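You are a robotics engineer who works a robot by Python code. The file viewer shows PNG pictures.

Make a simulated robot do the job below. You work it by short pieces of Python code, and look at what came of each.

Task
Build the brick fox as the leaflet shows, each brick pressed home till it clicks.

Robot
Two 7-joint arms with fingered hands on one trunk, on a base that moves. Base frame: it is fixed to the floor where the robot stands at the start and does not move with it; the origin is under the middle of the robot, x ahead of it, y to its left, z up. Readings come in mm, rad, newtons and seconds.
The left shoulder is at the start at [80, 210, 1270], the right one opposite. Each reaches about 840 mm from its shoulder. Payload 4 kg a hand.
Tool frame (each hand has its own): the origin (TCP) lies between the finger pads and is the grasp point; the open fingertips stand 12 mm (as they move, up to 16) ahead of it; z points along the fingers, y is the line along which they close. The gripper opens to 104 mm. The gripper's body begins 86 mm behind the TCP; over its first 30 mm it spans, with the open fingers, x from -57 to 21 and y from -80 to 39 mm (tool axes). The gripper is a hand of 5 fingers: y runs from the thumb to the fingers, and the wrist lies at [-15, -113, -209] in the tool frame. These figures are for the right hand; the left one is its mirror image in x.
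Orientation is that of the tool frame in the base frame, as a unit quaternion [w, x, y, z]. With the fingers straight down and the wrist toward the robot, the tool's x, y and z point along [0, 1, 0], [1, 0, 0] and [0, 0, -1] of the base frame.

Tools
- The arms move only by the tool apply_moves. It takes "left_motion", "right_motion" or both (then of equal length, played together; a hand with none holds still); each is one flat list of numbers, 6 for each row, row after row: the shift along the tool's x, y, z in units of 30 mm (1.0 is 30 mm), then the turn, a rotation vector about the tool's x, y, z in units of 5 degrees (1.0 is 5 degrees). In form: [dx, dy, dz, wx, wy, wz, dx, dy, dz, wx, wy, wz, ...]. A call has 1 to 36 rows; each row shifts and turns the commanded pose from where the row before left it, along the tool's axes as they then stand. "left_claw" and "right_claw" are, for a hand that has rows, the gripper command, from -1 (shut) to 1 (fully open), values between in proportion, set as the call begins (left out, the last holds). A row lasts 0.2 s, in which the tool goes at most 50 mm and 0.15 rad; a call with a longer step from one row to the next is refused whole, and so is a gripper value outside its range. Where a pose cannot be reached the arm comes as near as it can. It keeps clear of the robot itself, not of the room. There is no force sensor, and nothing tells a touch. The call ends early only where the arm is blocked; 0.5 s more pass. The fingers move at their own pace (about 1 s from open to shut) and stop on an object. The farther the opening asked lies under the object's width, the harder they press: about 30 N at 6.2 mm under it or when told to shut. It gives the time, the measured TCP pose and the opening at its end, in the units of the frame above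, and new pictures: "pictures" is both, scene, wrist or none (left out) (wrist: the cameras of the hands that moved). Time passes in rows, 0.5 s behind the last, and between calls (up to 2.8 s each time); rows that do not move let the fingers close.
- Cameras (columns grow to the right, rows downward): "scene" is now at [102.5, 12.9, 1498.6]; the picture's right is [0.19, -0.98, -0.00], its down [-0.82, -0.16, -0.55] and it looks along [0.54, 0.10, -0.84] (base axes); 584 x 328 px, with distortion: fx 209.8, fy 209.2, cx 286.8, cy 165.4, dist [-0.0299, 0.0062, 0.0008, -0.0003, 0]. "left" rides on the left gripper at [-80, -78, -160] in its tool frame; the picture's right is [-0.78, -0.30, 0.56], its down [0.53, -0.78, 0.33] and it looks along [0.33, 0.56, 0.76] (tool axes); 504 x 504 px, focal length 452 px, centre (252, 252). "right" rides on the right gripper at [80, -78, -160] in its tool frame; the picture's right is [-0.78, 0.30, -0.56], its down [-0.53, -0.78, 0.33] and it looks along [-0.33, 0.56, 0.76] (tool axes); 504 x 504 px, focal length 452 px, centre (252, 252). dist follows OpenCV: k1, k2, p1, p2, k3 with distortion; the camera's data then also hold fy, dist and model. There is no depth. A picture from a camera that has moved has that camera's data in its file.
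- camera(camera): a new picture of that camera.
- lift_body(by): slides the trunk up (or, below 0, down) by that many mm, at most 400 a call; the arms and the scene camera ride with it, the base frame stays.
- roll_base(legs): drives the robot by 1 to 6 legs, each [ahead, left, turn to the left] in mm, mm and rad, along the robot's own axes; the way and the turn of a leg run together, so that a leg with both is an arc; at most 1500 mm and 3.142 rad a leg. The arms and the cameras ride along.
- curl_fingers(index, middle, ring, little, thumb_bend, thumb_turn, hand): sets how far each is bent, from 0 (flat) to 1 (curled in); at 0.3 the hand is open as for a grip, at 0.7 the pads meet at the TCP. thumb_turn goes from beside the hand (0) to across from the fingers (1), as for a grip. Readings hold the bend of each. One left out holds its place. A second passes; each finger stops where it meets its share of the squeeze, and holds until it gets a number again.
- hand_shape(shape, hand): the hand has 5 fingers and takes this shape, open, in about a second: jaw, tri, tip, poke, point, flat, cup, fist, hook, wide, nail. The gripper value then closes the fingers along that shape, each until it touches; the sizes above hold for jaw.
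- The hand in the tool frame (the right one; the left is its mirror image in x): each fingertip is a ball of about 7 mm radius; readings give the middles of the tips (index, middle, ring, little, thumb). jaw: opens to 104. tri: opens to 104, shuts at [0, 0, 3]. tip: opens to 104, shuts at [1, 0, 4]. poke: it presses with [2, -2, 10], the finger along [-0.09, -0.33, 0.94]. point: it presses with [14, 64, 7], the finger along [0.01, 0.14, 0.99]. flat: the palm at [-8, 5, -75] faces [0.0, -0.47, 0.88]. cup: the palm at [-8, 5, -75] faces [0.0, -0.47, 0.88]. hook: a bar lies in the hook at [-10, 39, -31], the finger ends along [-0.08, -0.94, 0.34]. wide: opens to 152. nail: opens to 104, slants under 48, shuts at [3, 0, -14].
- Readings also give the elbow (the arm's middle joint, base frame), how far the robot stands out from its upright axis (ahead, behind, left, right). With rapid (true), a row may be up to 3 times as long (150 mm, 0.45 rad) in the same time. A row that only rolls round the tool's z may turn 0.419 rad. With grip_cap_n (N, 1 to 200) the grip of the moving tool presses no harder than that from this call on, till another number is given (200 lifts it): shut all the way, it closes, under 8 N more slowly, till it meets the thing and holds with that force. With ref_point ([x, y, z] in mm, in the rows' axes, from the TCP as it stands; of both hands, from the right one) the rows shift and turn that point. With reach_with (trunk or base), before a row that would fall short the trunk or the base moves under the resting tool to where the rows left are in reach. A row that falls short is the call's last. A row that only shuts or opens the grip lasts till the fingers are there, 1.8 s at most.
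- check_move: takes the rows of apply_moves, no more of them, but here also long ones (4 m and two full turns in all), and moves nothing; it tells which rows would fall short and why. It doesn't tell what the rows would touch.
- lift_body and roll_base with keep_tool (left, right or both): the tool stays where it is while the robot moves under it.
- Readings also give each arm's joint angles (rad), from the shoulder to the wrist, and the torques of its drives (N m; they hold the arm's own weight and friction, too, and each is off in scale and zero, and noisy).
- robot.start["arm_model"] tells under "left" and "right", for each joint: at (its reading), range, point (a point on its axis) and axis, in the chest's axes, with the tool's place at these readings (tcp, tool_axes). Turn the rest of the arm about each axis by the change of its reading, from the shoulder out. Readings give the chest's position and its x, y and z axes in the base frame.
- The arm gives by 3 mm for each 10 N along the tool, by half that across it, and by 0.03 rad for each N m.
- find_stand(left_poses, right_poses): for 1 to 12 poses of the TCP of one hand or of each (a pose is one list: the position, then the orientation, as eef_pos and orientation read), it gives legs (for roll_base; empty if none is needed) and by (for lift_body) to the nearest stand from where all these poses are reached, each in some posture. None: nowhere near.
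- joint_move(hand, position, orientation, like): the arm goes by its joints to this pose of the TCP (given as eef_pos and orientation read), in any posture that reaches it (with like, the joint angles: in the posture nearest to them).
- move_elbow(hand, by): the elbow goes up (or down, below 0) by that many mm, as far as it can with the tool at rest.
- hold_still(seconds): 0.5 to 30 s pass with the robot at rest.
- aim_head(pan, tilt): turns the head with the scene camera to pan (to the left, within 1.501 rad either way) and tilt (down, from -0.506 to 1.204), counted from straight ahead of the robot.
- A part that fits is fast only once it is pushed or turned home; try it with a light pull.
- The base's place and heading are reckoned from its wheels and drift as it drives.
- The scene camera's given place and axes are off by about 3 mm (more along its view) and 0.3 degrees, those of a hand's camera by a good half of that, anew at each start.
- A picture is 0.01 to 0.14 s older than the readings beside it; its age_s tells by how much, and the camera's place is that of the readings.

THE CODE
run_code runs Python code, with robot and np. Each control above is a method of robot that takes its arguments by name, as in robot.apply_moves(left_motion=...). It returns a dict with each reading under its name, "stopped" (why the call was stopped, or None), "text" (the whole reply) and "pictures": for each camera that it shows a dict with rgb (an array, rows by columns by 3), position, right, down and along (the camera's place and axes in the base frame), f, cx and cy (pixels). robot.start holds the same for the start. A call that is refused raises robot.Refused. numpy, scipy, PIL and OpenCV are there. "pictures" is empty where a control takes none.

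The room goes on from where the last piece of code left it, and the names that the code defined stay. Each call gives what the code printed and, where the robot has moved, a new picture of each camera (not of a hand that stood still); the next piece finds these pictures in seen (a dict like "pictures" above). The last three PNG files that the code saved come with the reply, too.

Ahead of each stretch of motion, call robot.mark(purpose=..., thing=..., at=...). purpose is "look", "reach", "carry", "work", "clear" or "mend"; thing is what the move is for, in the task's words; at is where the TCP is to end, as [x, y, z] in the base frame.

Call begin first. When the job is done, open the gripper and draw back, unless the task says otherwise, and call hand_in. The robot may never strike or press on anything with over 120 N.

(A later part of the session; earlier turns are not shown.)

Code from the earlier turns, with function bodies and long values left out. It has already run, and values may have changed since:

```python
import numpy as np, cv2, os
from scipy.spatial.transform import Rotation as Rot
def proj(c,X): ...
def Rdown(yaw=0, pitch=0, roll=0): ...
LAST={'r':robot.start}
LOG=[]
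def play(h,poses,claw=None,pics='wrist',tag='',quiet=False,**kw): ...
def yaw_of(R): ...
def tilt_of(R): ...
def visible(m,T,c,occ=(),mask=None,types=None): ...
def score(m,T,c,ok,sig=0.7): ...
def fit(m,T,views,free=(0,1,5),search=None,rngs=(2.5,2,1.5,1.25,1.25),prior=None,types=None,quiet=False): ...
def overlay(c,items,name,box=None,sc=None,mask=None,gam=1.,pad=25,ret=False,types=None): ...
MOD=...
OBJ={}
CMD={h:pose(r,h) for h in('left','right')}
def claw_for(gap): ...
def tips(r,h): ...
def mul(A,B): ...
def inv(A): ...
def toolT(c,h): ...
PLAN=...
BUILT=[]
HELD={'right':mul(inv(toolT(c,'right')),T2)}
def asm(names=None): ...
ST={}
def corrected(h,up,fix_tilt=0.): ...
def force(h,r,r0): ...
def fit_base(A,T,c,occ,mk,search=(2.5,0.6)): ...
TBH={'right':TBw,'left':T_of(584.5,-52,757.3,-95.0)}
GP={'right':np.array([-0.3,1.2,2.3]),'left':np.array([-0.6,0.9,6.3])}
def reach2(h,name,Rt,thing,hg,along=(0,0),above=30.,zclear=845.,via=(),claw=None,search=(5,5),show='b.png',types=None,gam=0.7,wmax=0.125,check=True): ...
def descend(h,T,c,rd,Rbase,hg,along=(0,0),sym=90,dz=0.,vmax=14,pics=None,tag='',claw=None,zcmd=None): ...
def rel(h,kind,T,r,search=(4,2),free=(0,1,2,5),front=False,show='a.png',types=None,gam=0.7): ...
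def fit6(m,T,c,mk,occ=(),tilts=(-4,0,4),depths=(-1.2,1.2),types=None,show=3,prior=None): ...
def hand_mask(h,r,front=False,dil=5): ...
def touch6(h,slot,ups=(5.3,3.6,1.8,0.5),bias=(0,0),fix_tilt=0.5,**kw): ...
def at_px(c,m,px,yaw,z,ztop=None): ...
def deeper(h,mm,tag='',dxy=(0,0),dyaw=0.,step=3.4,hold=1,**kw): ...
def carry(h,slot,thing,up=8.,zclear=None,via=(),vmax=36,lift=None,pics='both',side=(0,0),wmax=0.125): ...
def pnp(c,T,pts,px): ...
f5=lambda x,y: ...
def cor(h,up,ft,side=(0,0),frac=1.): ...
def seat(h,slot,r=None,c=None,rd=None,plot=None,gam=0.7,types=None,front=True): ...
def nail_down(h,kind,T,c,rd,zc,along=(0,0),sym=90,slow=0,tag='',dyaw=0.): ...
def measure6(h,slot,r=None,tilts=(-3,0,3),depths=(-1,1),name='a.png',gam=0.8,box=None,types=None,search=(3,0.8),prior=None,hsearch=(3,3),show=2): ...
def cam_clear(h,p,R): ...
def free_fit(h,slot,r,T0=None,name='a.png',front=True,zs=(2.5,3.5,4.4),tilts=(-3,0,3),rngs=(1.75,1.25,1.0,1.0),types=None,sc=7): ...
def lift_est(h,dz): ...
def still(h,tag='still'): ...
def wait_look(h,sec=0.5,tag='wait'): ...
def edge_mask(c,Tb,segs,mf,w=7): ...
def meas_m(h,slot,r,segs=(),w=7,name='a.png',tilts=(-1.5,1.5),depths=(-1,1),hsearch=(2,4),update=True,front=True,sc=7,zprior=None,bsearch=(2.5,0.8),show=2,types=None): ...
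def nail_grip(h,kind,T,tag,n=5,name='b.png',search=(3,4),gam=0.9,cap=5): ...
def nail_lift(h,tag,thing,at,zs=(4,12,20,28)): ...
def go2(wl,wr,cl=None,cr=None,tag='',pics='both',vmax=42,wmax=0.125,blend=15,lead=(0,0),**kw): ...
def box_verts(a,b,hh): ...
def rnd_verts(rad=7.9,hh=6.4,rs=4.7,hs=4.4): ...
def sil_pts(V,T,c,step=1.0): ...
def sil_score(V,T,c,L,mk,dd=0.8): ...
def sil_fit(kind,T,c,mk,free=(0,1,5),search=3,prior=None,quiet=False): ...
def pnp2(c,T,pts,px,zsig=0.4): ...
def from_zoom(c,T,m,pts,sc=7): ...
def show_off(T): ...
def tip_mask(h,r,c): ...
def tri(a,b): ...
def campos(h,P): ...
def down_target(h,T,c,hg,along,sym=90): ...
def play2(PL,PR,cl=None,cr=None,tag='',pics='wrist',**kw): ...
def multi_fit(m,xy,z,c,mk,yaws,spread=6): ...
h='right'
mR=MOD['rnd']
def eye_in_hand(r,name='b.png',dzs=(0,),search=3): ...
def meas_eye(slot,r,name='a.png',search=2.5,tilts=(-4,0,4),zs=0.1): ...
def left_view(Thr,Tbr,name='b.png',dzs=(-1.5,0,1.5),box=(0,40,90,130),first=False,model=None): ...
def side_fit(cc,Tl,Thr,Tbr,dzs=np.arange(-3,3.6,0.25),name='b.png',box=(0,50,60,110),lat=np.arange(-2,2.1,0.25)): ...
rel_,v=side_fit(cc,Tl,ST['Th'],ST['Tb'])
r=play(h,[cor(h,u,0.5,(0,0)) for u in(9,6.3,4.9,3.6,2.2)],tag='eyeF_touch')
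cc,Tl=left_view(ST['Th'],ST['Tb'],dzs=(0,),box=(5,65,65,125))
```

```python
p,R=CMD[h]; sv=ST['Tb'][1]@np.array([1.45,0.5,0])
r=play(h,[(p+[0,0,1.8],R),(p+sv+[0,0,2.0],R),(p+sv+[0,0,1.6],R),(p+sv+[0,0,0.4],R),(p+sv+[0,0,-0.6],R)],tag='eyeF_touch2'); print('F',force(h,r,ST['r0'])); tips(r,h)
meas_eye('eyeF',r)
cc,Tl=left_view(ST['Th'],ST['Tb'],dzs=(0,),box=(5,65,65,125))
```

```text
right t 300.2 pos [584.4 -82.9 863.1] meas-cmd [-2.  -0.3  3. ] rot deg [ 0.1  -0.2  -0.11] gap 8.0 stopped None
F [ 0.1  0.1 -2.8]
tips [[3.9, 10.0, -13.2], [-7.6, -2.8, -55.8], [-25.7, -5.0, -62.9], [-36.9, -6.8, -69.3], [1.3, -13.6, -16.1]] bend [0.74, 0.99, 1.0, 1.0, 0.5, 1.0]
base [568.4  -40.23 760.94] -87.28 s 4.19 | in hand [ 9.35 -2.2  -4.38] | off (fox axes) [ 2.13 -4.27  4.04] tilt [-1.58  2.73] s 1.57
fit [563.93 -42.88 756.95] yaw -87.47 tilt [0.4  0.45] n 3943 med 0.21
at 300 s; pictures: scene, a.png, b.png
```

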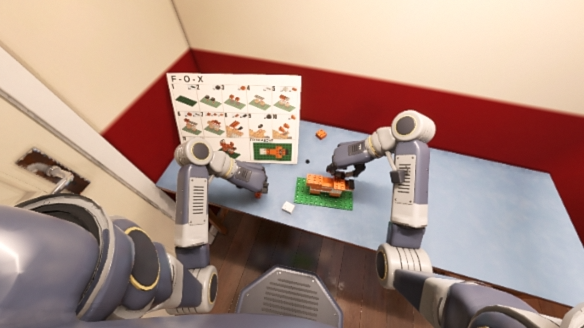

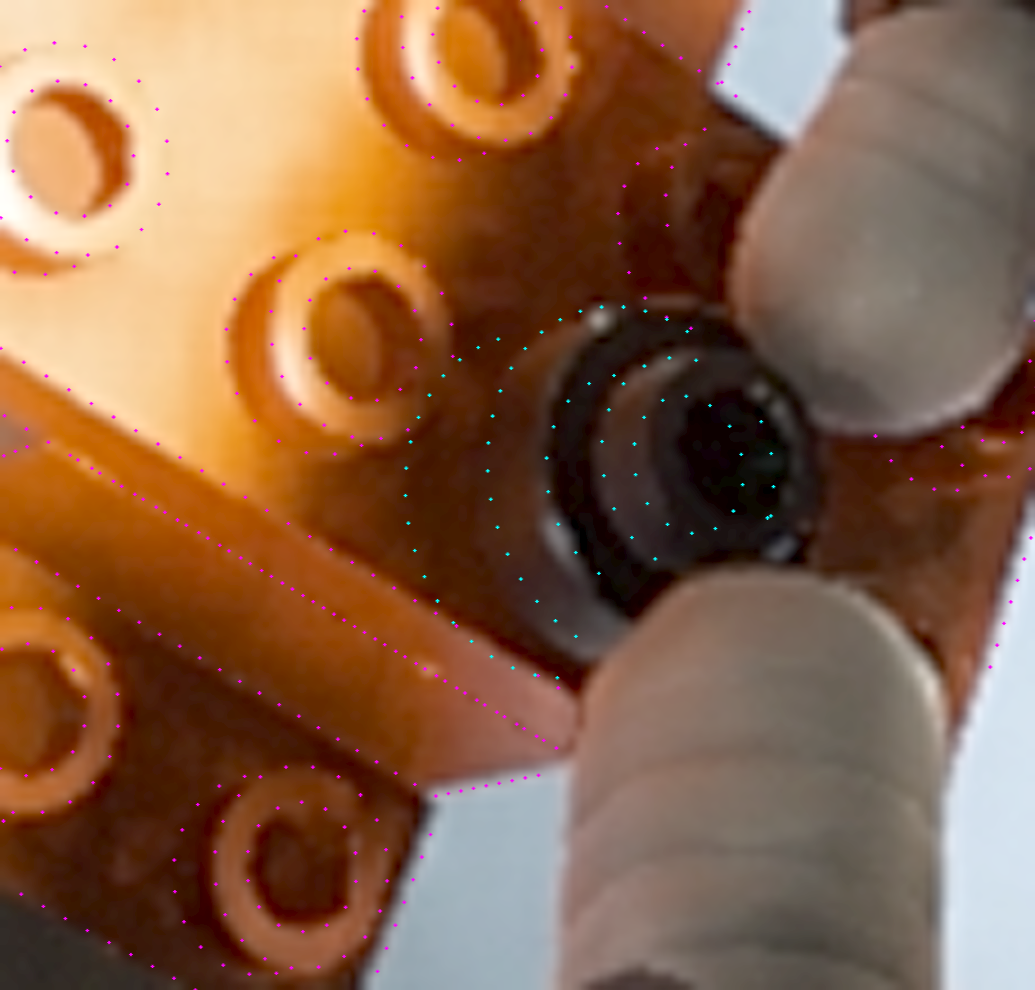

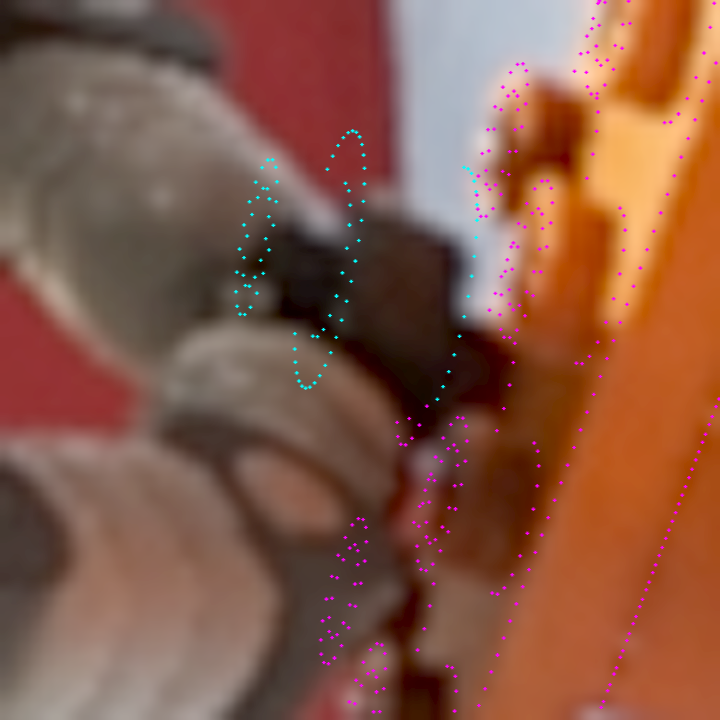

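```python
HELD[h]=(np.array([6.3,0.2,-4.3]),CMD[h][1].T@TBH[h][1])
print(np.unique(mR.typ,return_counts=True))
meas_eye('eyeF',r,search=0,tilts=(-2,2))
cc,Tl=left_view(ST['Th'],ST['Tb'],dzs=(0,),box=(5,65,65,125))
```

```text
(array([0, 1, 2, 3, 4]), array([40, 40, 20, 14, 20]))
base [568.4  -40.23 760.94] -87.28 s 4.19 | in hand [ 6.53  0.28 -4.32] | off (fox axes) [-0.33 -1.44  4.01] tilt [0.03 0.35] s 1.49
fit [563.93 -42.89 756.94] yaw -87.47 tilt [0.4  0.45] n 3943 med 0.20
at 300 s; pictures: a.png, b.png
```

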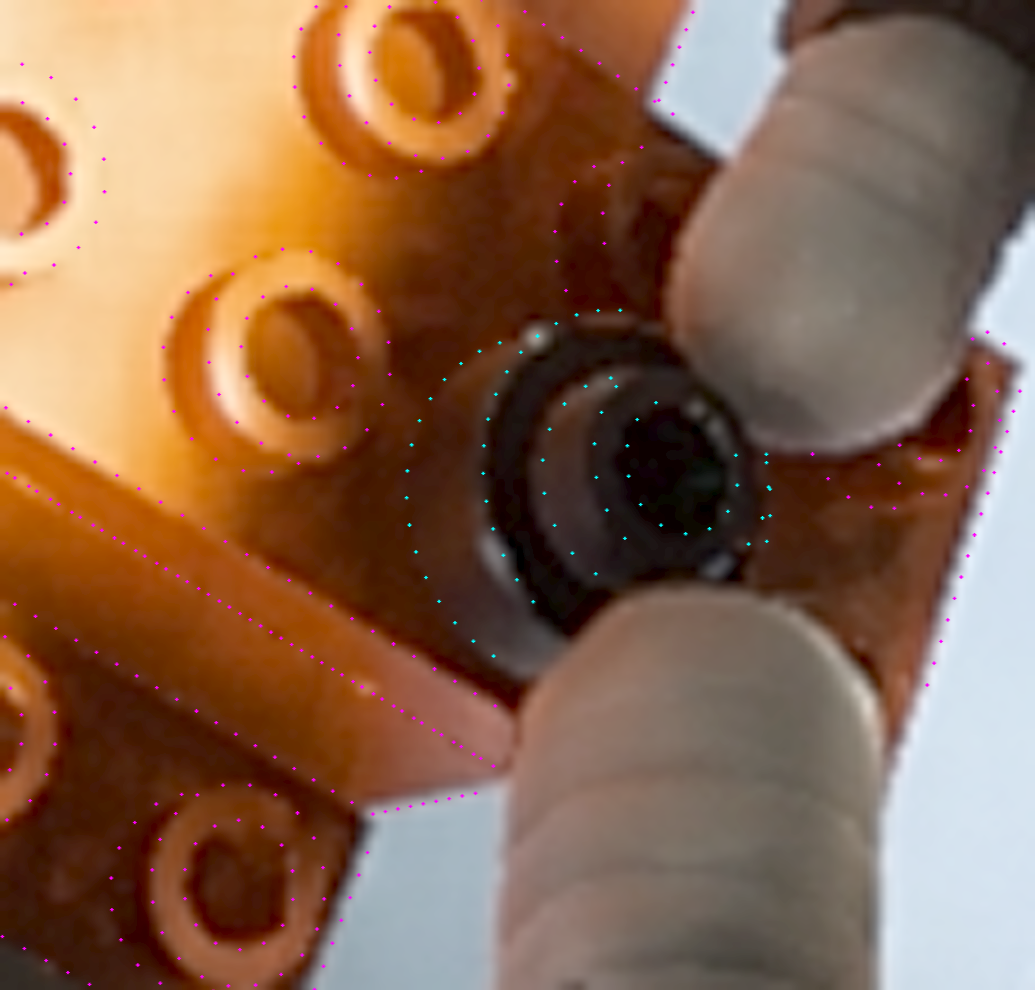

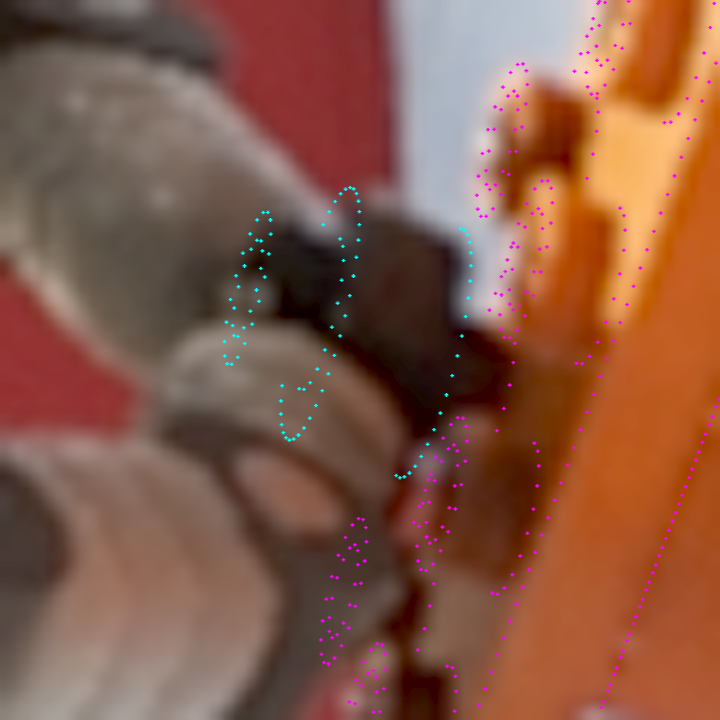

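```python
p,R=CMD[h]; sv=ST['Tb'][1]@np.array([0.15,2.1,0])
r=play(h,[(p+sv*0.3+[0,0,1.0],R),(p+sv*0.65+[0,0,1.0],R),(p+sv+[0,0,0.8],R),(p+sv+[0,0,-0.3],R)],tag='eyeF_touch3'); print('F',force(h,r,ST['r0'])); tips(r,h)
meas_eye('eyeF',r,search=0,tilts=(-2,2))
cc,Tl=left_view(ST['Th'],ST['Tb'],dzs=(0,),box=(5,65,65,125))
```

```text
right t 301.9 pos [588.  -83.8 861.6] meas-cmd [-0.5 -1.1  1.8] rot deg [ 0.1  -0.08 -0.11] gap 7.5 stopped None
F [-0.2  0.5 -0.3]
tips [[3.9, 10.0, -13.2], [-7.6, -2.8, -55.8], [-25.7, -5.0, -62.9], [-36.9, -6.8, -69.3], [2.9, -14.0, -14.9]] bend [0.74, 0.99, 1.0, 1.0, 0.5, 1.0]
base [568.86 -41.65 761.85] -87.19 s 4.40 | in hand [ 7.41  0.44 -4.36] | off (fox axes) [-0.44  0.45  3.07] tilt [-0.94  7.04] s 1.89
fit [564.34 -43.45 756.99] yaw -87.35 tilt [0.4  0.41] n 3947 med 0.22
at 302 s; pictures: scene, right, a.png, b.png
```

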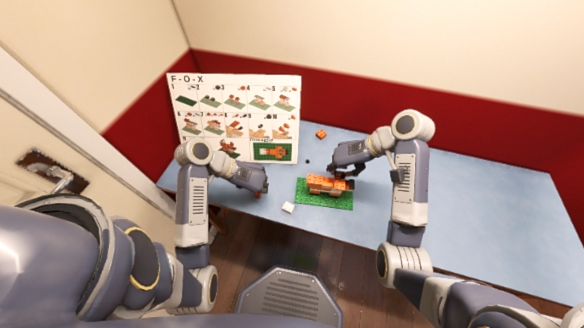

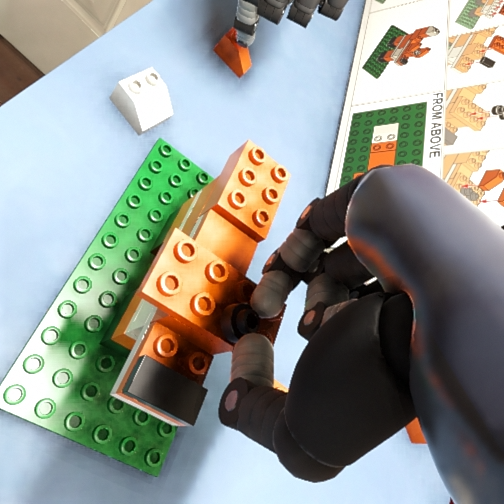

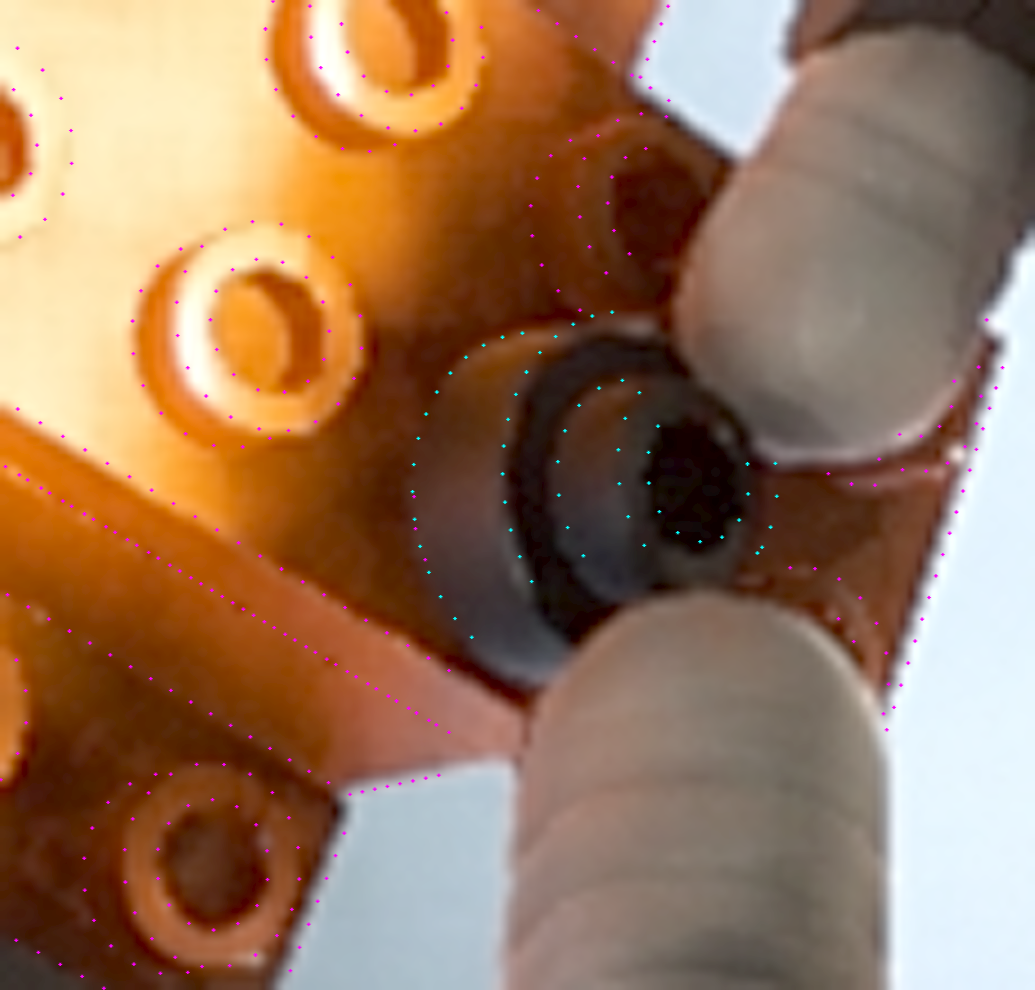

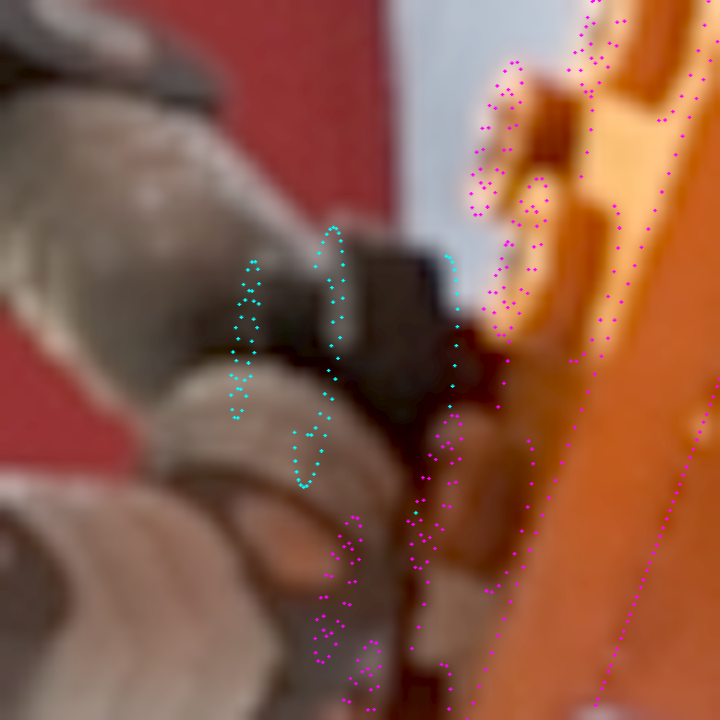

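```python
p,R=CMD[h]
r=play(h,[(p+[-0.4,0,-0.8],R),(p+[-0.6,0,-1.8],R)],tag='eyeF_nudge',pics=None); print('F',force(h,r,ST['r0'])); tips(r,h)
p,R=CMD[h]; Rv=Rdown(92.75)
poses=[(p+[0,0,0.8],R),(p+[0,0,1.5],R),(p+[0,0,2.5],R),(p+[0,0,9],R),(p+[-2,0,16],Rv),(p+[-4,0,19],Rv)]
r=play(h,poses,claw=claw_for(24),tag='eyeF_open',grip_cap_n=12); tips(r,h)
def eye_free(slot,r,zs=(2,3,4.4),name='a.png',tilts=(-6,0,6)):
    c=r['pictures'][h]; mk=hand_mask(h,r); A=asm([n for n in BUILT if n!=slot]); G=mul(ST['TB'+h],PLAN[slot][1]); oc=[(mR,(G[0]+[0,0,2],G[1]))]
    Tb4,s=fit_base(A,ST['TB'+h],c,oc,mk,(3.5,1.0)); Tb=fit(A,Tb4,[(c,oc,mk)],free=range(6),prior=(9,9,9,.25,.25,3),quiet=True,rngs=(1.5,1.25)); G=mul(Tb,PLAN[slot][1]); ST['TB'+h]=Tb4
    occ=[(mR,mul(Tb,PLAN[n][1])) for n in('eyeF','eyeN') if n in BUILT and n!=slot]; out=[]
    for z in zs:
        for a in tilts:
            for b in tilts:
                T0=(G[0]+[0,0,z],Rot.from_rotvec(np.radians([a,b,0])).as_matrix()@G[1])
                T1=fit(mR,T0,[(c,occ,mk)],free=range(5),rngs=(1.75,1.25,1,1),quiet=True,prior=(0.3,0.3,3,12,12,3)); out.append((score(mR,T1,c,visible(mR,T1,c,occ,mk)),T1))
    out.sort(key=lambda x:-x[0]); print('base',np.round(Tb[0],2),'%.2f s %.2f'%(yaw_of(Tb[1]),s))
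    for s_,T1 in out[:9:4]: print('  s %.2f'%s_,np.round(Tb[1].T@(T1[0]-G[0]),2),tilt_of(T1[1]))
    Tt=toolT(c,h); ST.update(Tb=Tb,G=G,Tt=Tt,Th=out[0][1])
    for i in(0,4): print('  tip',np.round(G[1].T@(Tt[0]+Tt[1]@np.array(r[h+'_fingertips'][i])-G[0]),1),end='')
    print(' TCP',np.round(G[1].T@(Tt[0]-G[0]),1))
    uv=proj(c,G[0]+[0,0,4]); overlay(c,[(A,Tb),(mR,out[0][1])],name,box=(int(uv[0]-55),int(uv[1]-55),int(uv[0]+55),int(uv[1]+55)),sc=9,gam=0.6,mask=mk)
eye_free('eyeF',r)
cc,Tl=left_view(ST['Th'],ST['Tb'],dzs=(0,),box=(5,65,65,125))
```

```text
right t 302.4 pos [588.5 -82.5 862. ] meas-cmd [0.6 0.2 4. ] rot deg [ 0.1  -0.2  -0.11] gap 8.1 stopped None
F [-2.2  0.2 -2.1]
tips [[2.9, 9.4, -13.3], [-8.3, -3.1, -54.2], [-25.3, -6.4, -61.5], [-37.6, -7.0, -66.9], [1.0, -13.9, -14.9]] bend [0.75, 0.98, 0.99, 1.0, 0.5, 1.0]
right t 304.7 pos [583.7 -82.4 879. ] meas-cmd [-0.2  0.3  2. ] rot deg [-0.11 -0.12 -0.11] gap 24.4 stopped None
tips [[2.1, 20.9, -14.0], [-8.8, -3.1, -46.7], [-25.2, -7.4, -56.2], [-36.3, -9.6, -62.6], [2.4, -20.2, -14.9]] bend [0.71, 0.93, 0.95, 0.96, 0.5, 1.0]
base [567.67 -40.11 759.63] -87.28 s 4.42
  s 1.87 [ 0.01 -0.03  2.93] [ 2.88 12.94]
  s 1.68 [-0.03 -0.04  5.3 ] [5.2 6.9]
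  s 1.44 [0.01 0.01 2.16] [ 6.68 -3.27]
  tip [-21.7   3.2  29.5]  tip [19.4  2.7 30.6] TCP [-0.7  5.3 15.6]
fit [563.31 -43.06 757.06] yaw -87.51 tilt [0.39 0.38] n 3953 med 0.21
at 305 s; pictures: scene, right, a.png, b.png
```

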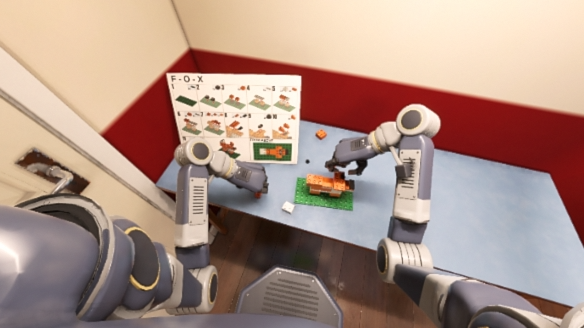

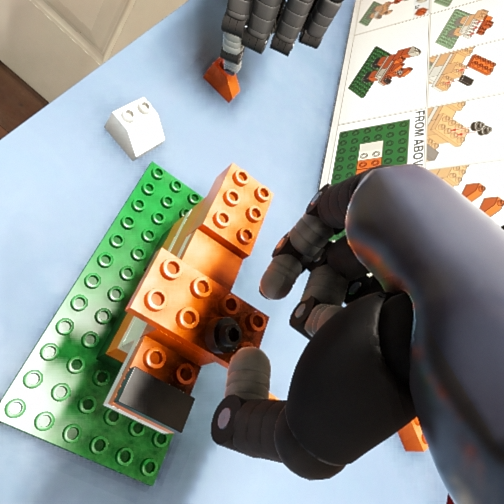

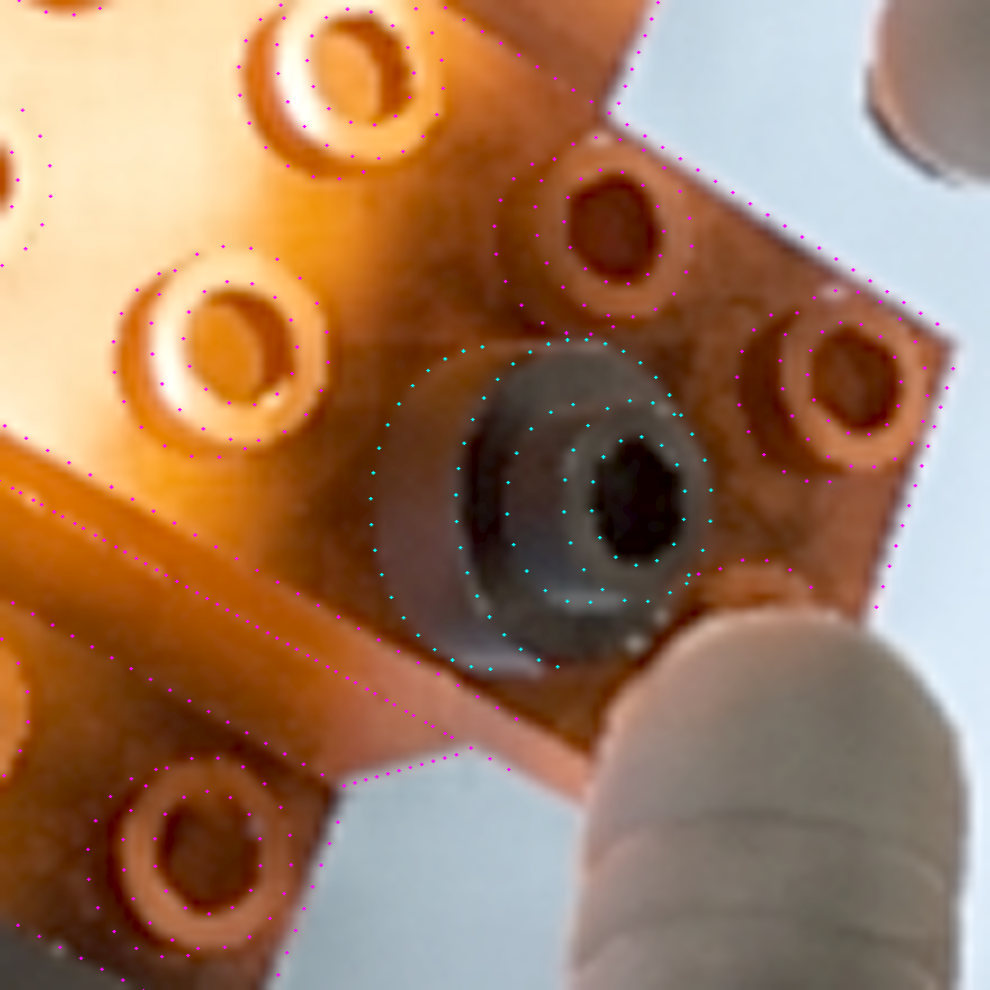

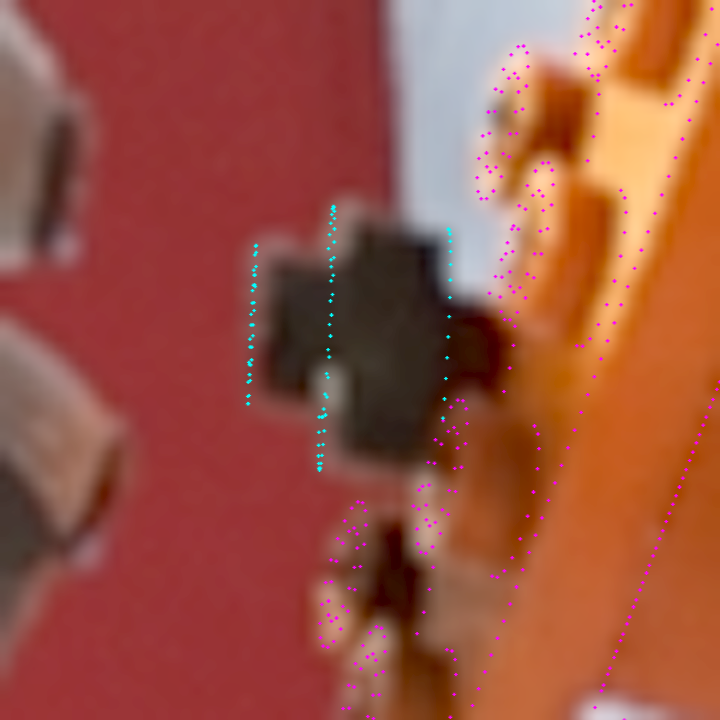

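```python
p,R=CMD[h]; ST['r0']=r; sv=ST['Tb'][1]@np.array([2.3,-4.9,0])
robot.mark(purpose='work',thing='black round plate (eye)',at=(p+sv+[0,0,-11]).tolist())
poses=[(p+sv*0.5,R),(p+sv+[0,0,-1],R),(p+sv+[0,0,-3.5],R),(p+sv+[0,0,-6],R),(p+sv+[0,0,-8.5],R),(p+sv+[-0.2,0,-10.5],R),(p+sv+[-0.3,0,-12],R)]
r=play(h,poses,claw=-1,tag='eyeF_push1'); tips(r,h); print('F',force(h,r,ST['r0']))
eye_free('eyeF',r,zs=(0.5,1.5,3))
cc,Tl=left_view(ST['Th'],ST['Tb'],dzs=(0,),box=(5,65,65,125))
```

```text
right t 306.6 pos [577.6 -84.9 868.1] meas-cmd [-1.2  0.3  3. ] rot deg [-0.22 -0.23 -0.11] gap 0.0 stopped None
tips [[4.4, 4.1, -14.2], [-8.8, -3.1, -46.7], [-25.2, -7.4, -56.2], [-36.6, -7.6, -62.0], [2.4, -6.5, -15.2]] bend [0.76, 0.93, 0.95, 0.96, 0.5, 1.0]
F [ 0.2 -0.7 -4.4]
base [569.01 -40.62 761.9 ] -87.18 s 4.16
  s 1.20 [-0.03 -0.05  2.75] [0.3 5.3]
  s 1.17 [-0.03 -0.03  2.01] [5.78 6.81]
  s 1.05 [-0.01 -0.01  1.84] [-5.73  7.29]
  tip [-2.7 -5.6 19.2]  tip [ 7.9 -3.6 20.3] TCP [ 1.5 -1.   5.1]
fit [563.41 -43.19 756.92] yaw -87.52 tilt [0.4  0.38] n 3947 med 0.22
at 307 s; pictures: scene, right, a.png, b.png
```

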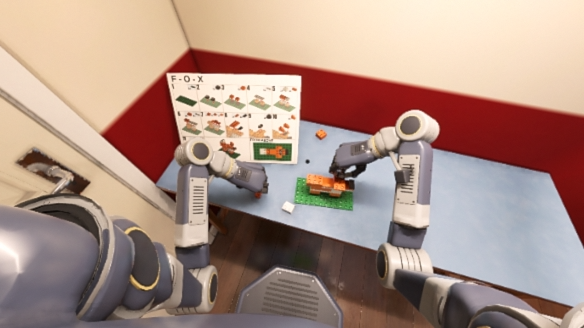

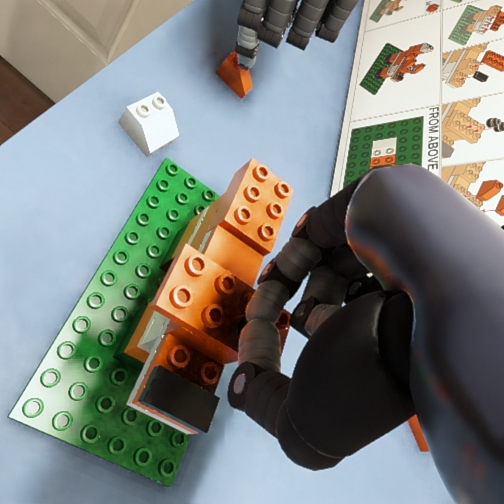

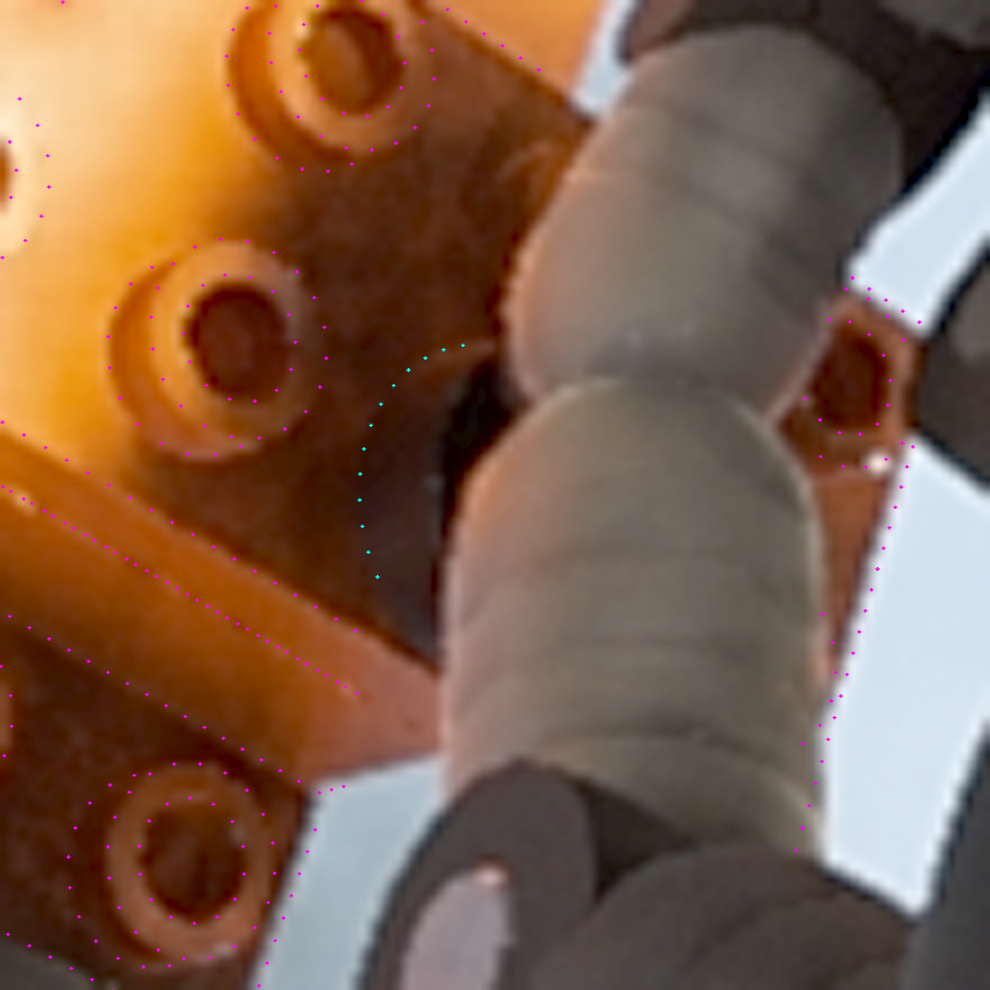

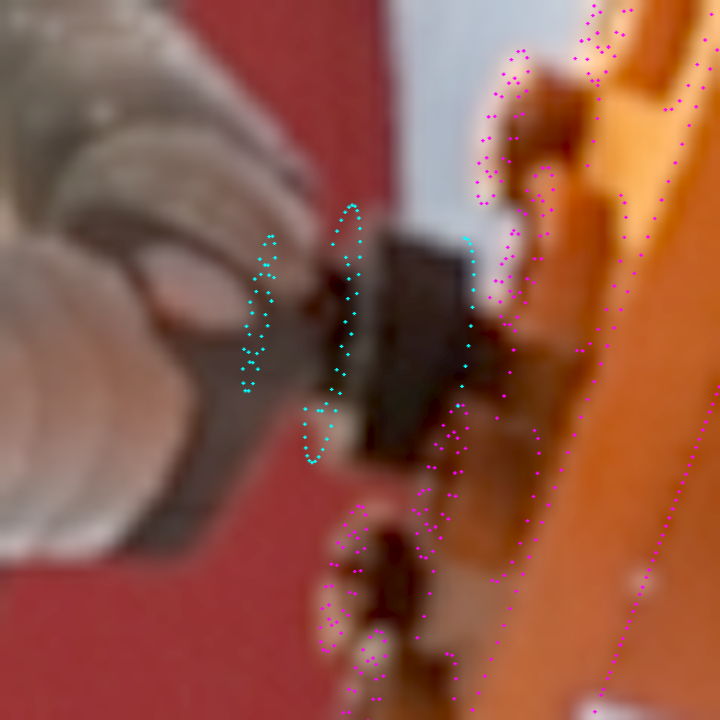

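```python
r=deeper(h,7,tag='eyeF_press',dxy=(1.6,0),step=2.5)
def eye_side(slot,name='b.png',box=(5,65,65,125),dzs=(0,)):
    cc=robot.camera(camera='left')['pictures']['left']; mk=hand_mask('left',LOG[-1]['r']).copy(); mk[:,:35]=1
    A=asm([n for n in BUILT if n!=slot]); Tl=fit(A,ST['TBside'],[(cc,(),mk)],search=(2.5,0.8),quiet=True)
    Tl=fit(A,Tl,[(cc,(),mk)],free=range(6),prior=(9,9,9,.4,.4,3),rngs=(3,2.5,2,1.5,1.25)); ST['TBside']=Tl
    G=mul(Tl,PLAN[slot][1]); overlay(cc,[(A,Tl)]+[(MOD[PLAN[slot][0]],(G[0]+[0,0,z],G[1])) for z in dzs],name,box=box,sc=int(900/(box[2]-box[0])),gam=0.6); return cc,Tl
cc,Tl=eye_side('eyeF')
```

```text
right t 308.1 pos [579.4 -84.7 864. ] meas-cmd [-1.   0.5  5.9] rot deg [-0.11 -0.23 -0.11] gap 0.0 stopped None
tips [[4.1, 2.7, -15.2], [-9.4, -2.4, -59.0], [-25.2, -5.0, -64.5], [-36.6, -6.0, -70.2], [2.6, -7.3, -16.3]] bend [0.77, 1.0, 1.0, 1.0, 0.5, 1.0]
F [  2.   -0.1 -12.7]
fit [565.6  -45.54 757.81] yaw -87.28 tilt [0.25 0.53] n 3883 med 0.20
at 308 s; pictures: scene, right, b.png
```

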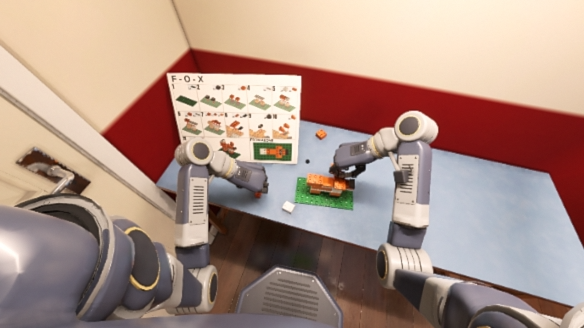

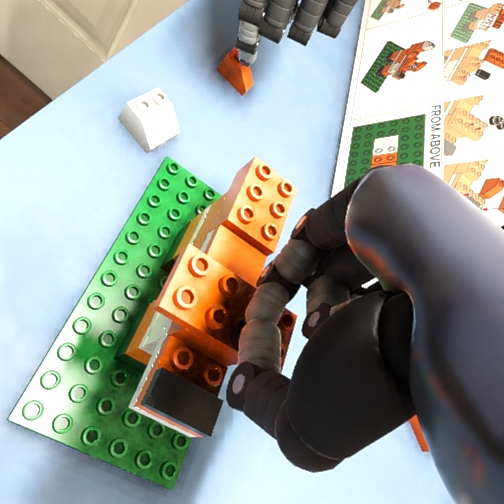

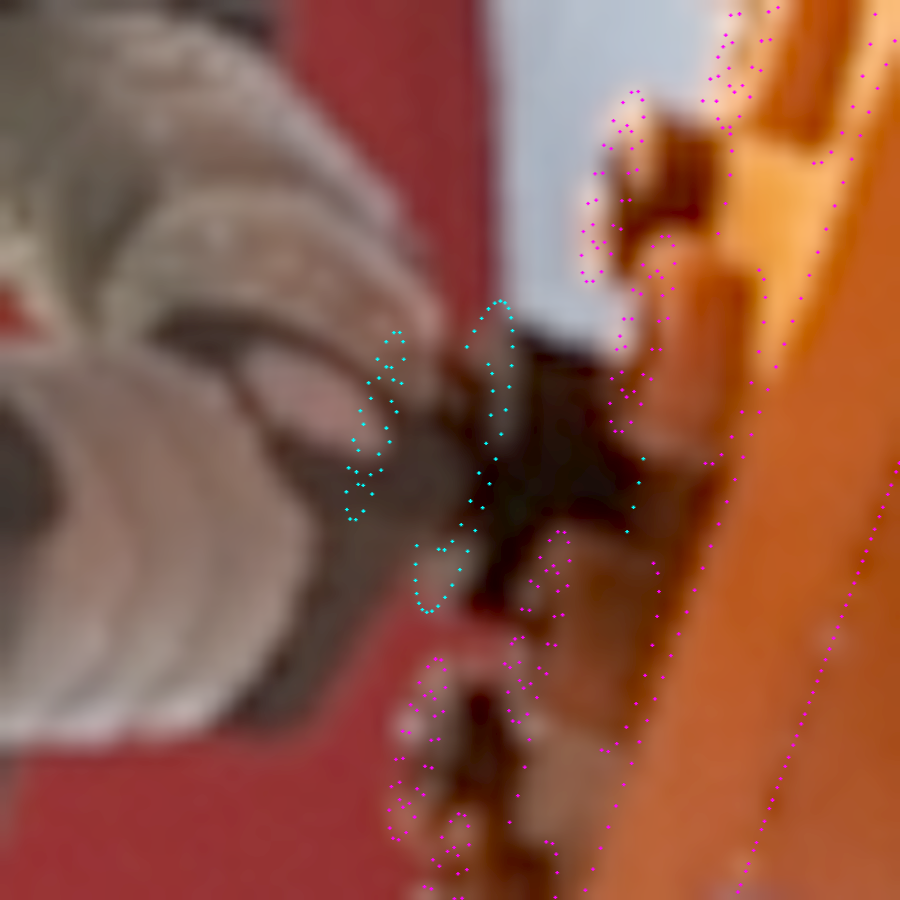

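```python
p,R=CMD[h]
robot.mark(purpose='clear',thing='black round plate (eye)',at=(p+[6,0,34]).tolist())
r=play(h,[(p+[0,0,5],R),(p+[0,0,11],R),(p+[2,0,22],R),(p+[6,0,34],R)],tag='eyeF_up')
eye_free('eyeF',r,zs=(0,1)); BUILT.append('eyeF')
cc,Tl=eye_side('eyeF')
```

```text
right t 309.3 pos [584.3 -84.7 892.4] meas-cmd [-2.1  0.5  0.3] rot deg [-0.23 -0.12 -0.23] gap 0.0 stopped None
base [570.03 -41.75 761.06] -86.99 s 4.27
  s 2.26 [0.02 0.02 0.22] [-0.62  3.4 ]
  s 2.22 [0.07 0.05 0.3 ] [-1.73  2.01]
  s 2.19 [0.05 0.05 0.42] [0.29 1.17]
  tip [-3.2 -0.9 43.5]  tip [ 7.8  1.4 44.7] TCP [ 0.8  3.4 30. ]
fit [565.66 -45.15 758.72] yaw -87.33 tilt [0.27 0.48] n 3886 med 0.21
at 309 s; pictures: scene, right, a.png, b.png
```

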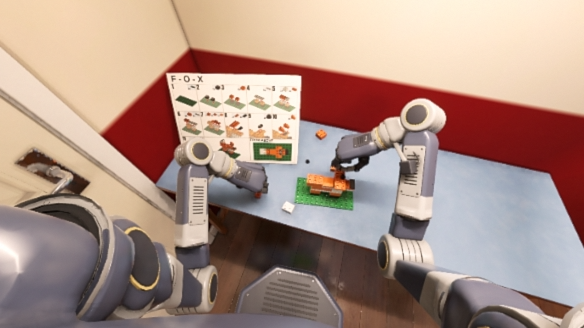

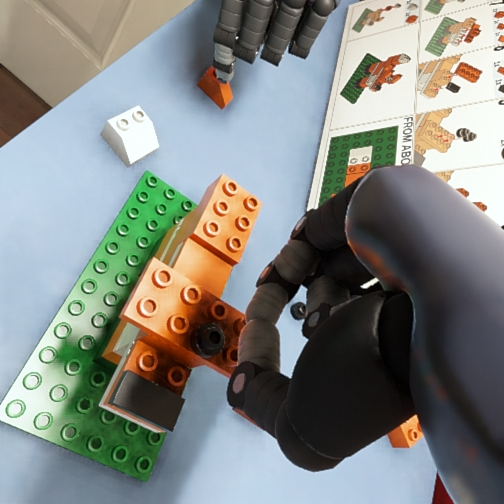

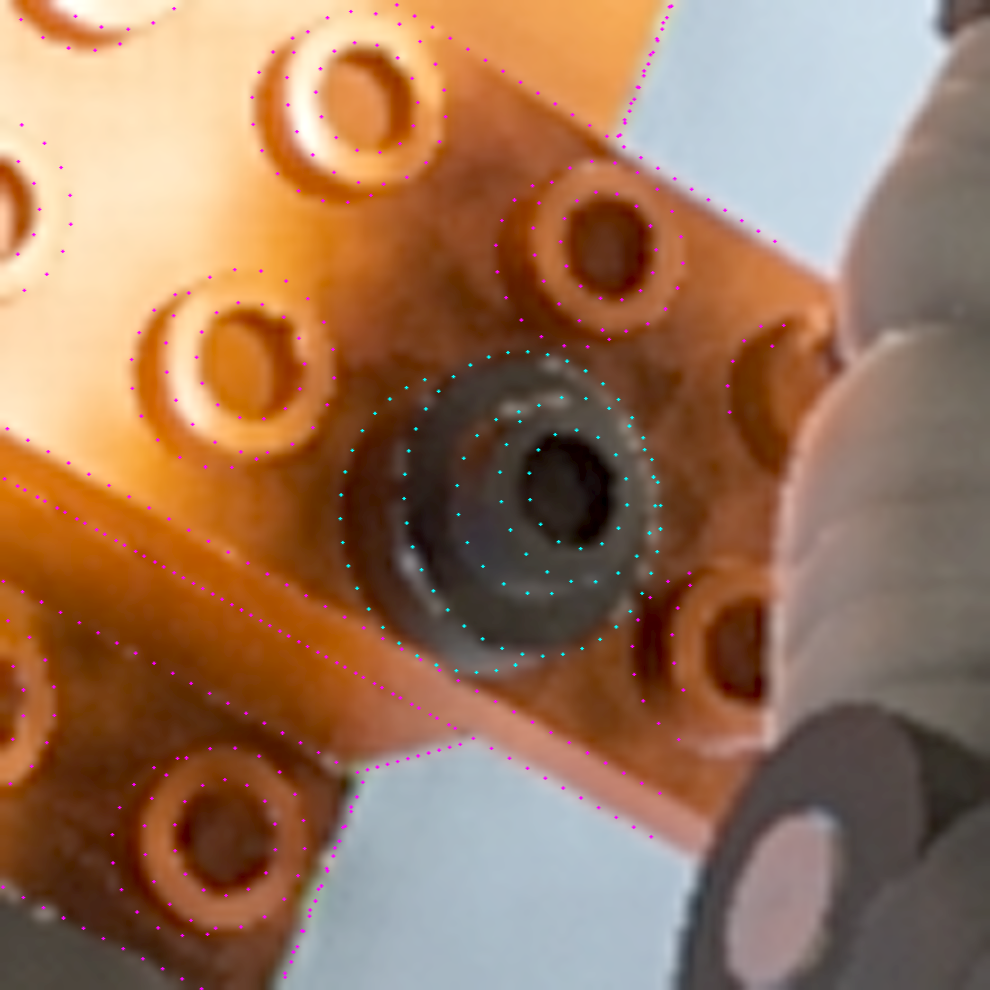

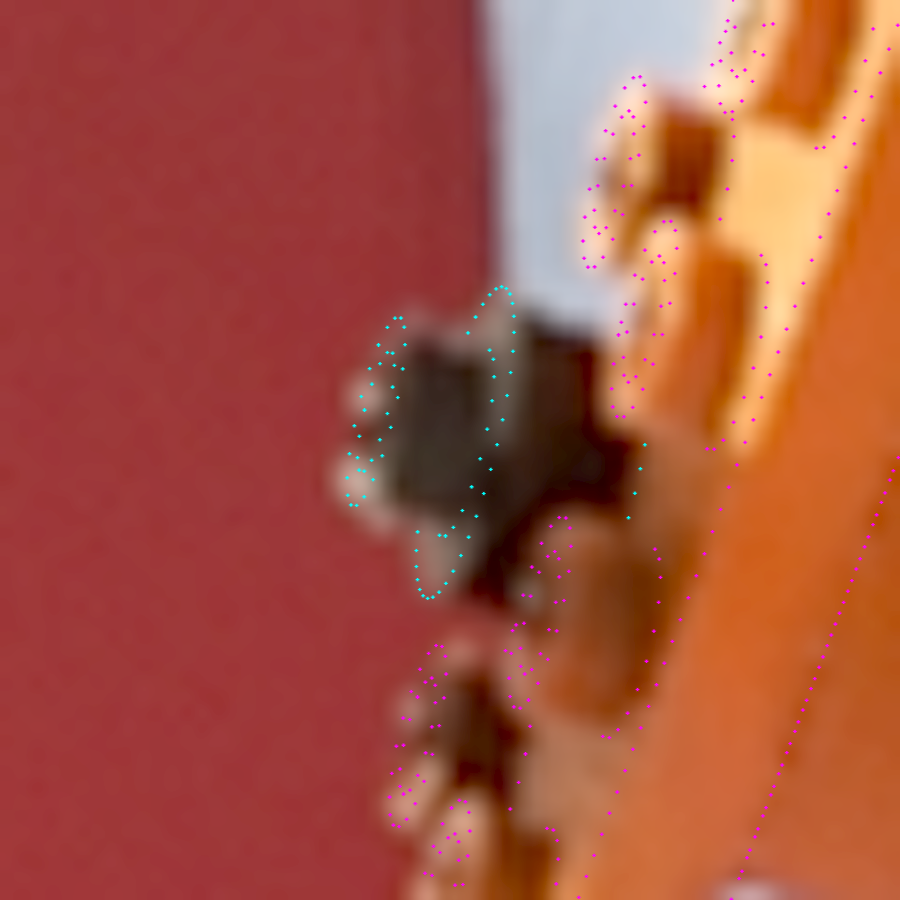

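```python
GP['right']=np.array([0.6,0.2,-13.5]); Rt=Rdown(-8)
OBJ['e1'][1]=(np.array([687.5,24.6,760.2]),np.eye(3))
r,c,T=reach2(h,'e1',Rt,'black round plate (eye)',6,above=22,zclear=860,via=[((650,-70,890),Rdown(40)),((684,-15,855),Rdown(-5)),((687,20,805),Rt)],claw=claw_for(26),search=(6,0.01),gam=0.6)
rd=r; tips(r,h)
T2=sil_fit('rnd',T,c,hand_mask(h,r),free=(0,1))
```

```text
right t 313.5 pos [688.   24.2 776.3] meas-cmd [0.8 0.2 1.6] rot deg [0.   0.   0.13] gap 25.9 stopped None
fit [688.69  25.55 760.2 ] yaw 13.59 tilt [-0.  0.] n 84 med 0.16
tips [[2.3, 19.9, -13.7], [-9.4, -3.8, -46.8], [-25.7, -6.9, -56.3], [-36.8, -8.5, -61.8], [3.0, -21.3, -15.0]] bend [0.71, 0.93, 0.95, 0.96, 0.5, 1.0]
sil [688.63  25.01 760.2 ] yaw 13.59 tilt [-0.  0.] s 1.506
at 314 s; pictures: scene, right, b.png
```

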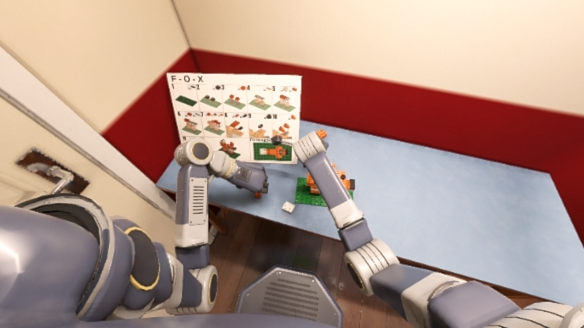

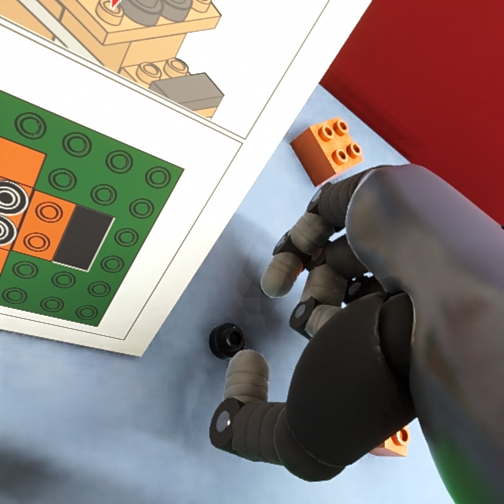

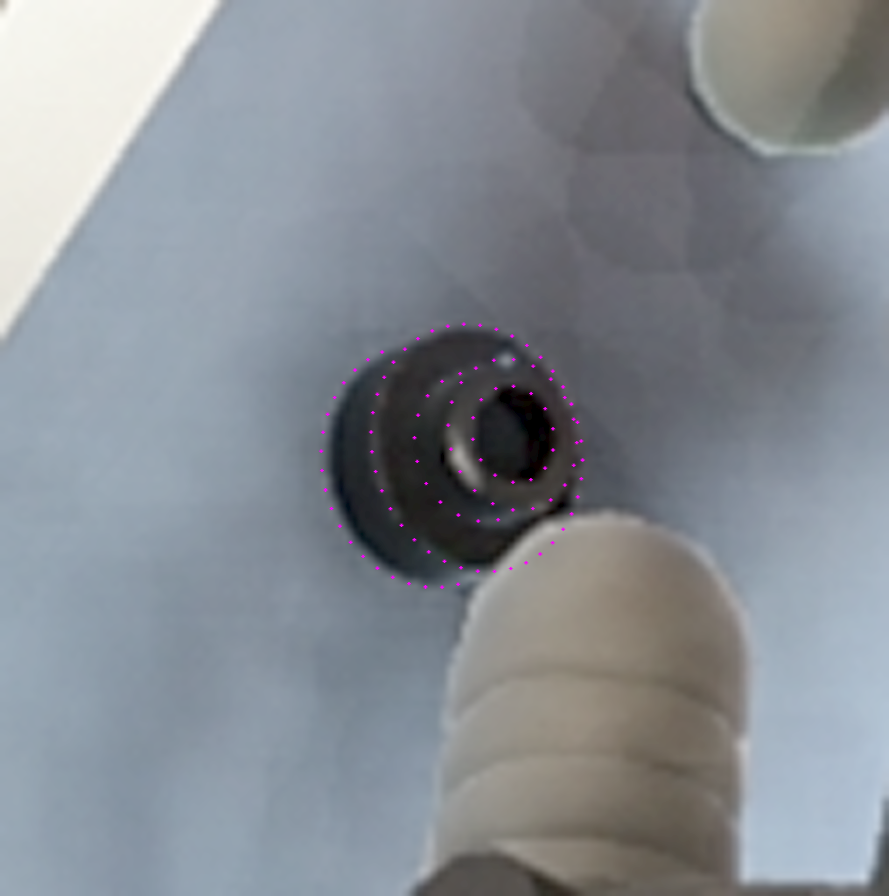

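```python
T=((T[0]+T2[0])/2,np.eye(3))
r=nail_down(h,'rnd',T,c,rd,752.3,sym=0,tag='e1')
c2=r['pictures'][h]; mk=hand_mask(h,r); Tt=toolT(c2,h)
T2=fit(mR,(np.r_[T[0][:2],Tt[0][2]+6.2],np.eye(3)),[(c2,(),mk)],free=(0,1),search=(3,0.01)); T2=(T2[0],np.eye(3)); T3=sil_fit('rnd',T2,c2,mk,free=(0,1),search=1)
print('in tool',np.round(mul(inv(Tt),T2)[0],2),np.round(mul(inv(Tt),T3)[0],2))
overlay(c2,[(mR,T2)],'b.png',pad=50,gam=0.6)
```

```text
to [686.3  23.5] 752.3 turn 0.00
right t 314.6 pos [685.9  24.9 754.7] meas-cmd [-0.4  1.4  2.4] rot deg [-0.08  0.09  0.13] gap 25.9 stopped None
tips [[2.3, 19.9, -13.7], [-9.4, -3.8, -46.8], [-25.7, -6.9, -56.3], [-36.8, -8.5, -61.8], [3.0, -21.3, -15.0]] bend [0.71, 0.93, 0.95, 0.96, 0.5, 1.0]
F [-0.1  0.5 -0.1]
fit [688.37  24.12 760.5 ] yaw -0.01 tilt [-0.  0.] n 98 med 0.18
sil [689.01  24.91 760.5 ] yaw 0.00 tilt [-0.  0.] s 0.761
in tool [ 0.42  0.51 -6.2 ] [ 1.3   1.03 -6.2 ]
at 315 s; pictures: scene, right, b.png
```

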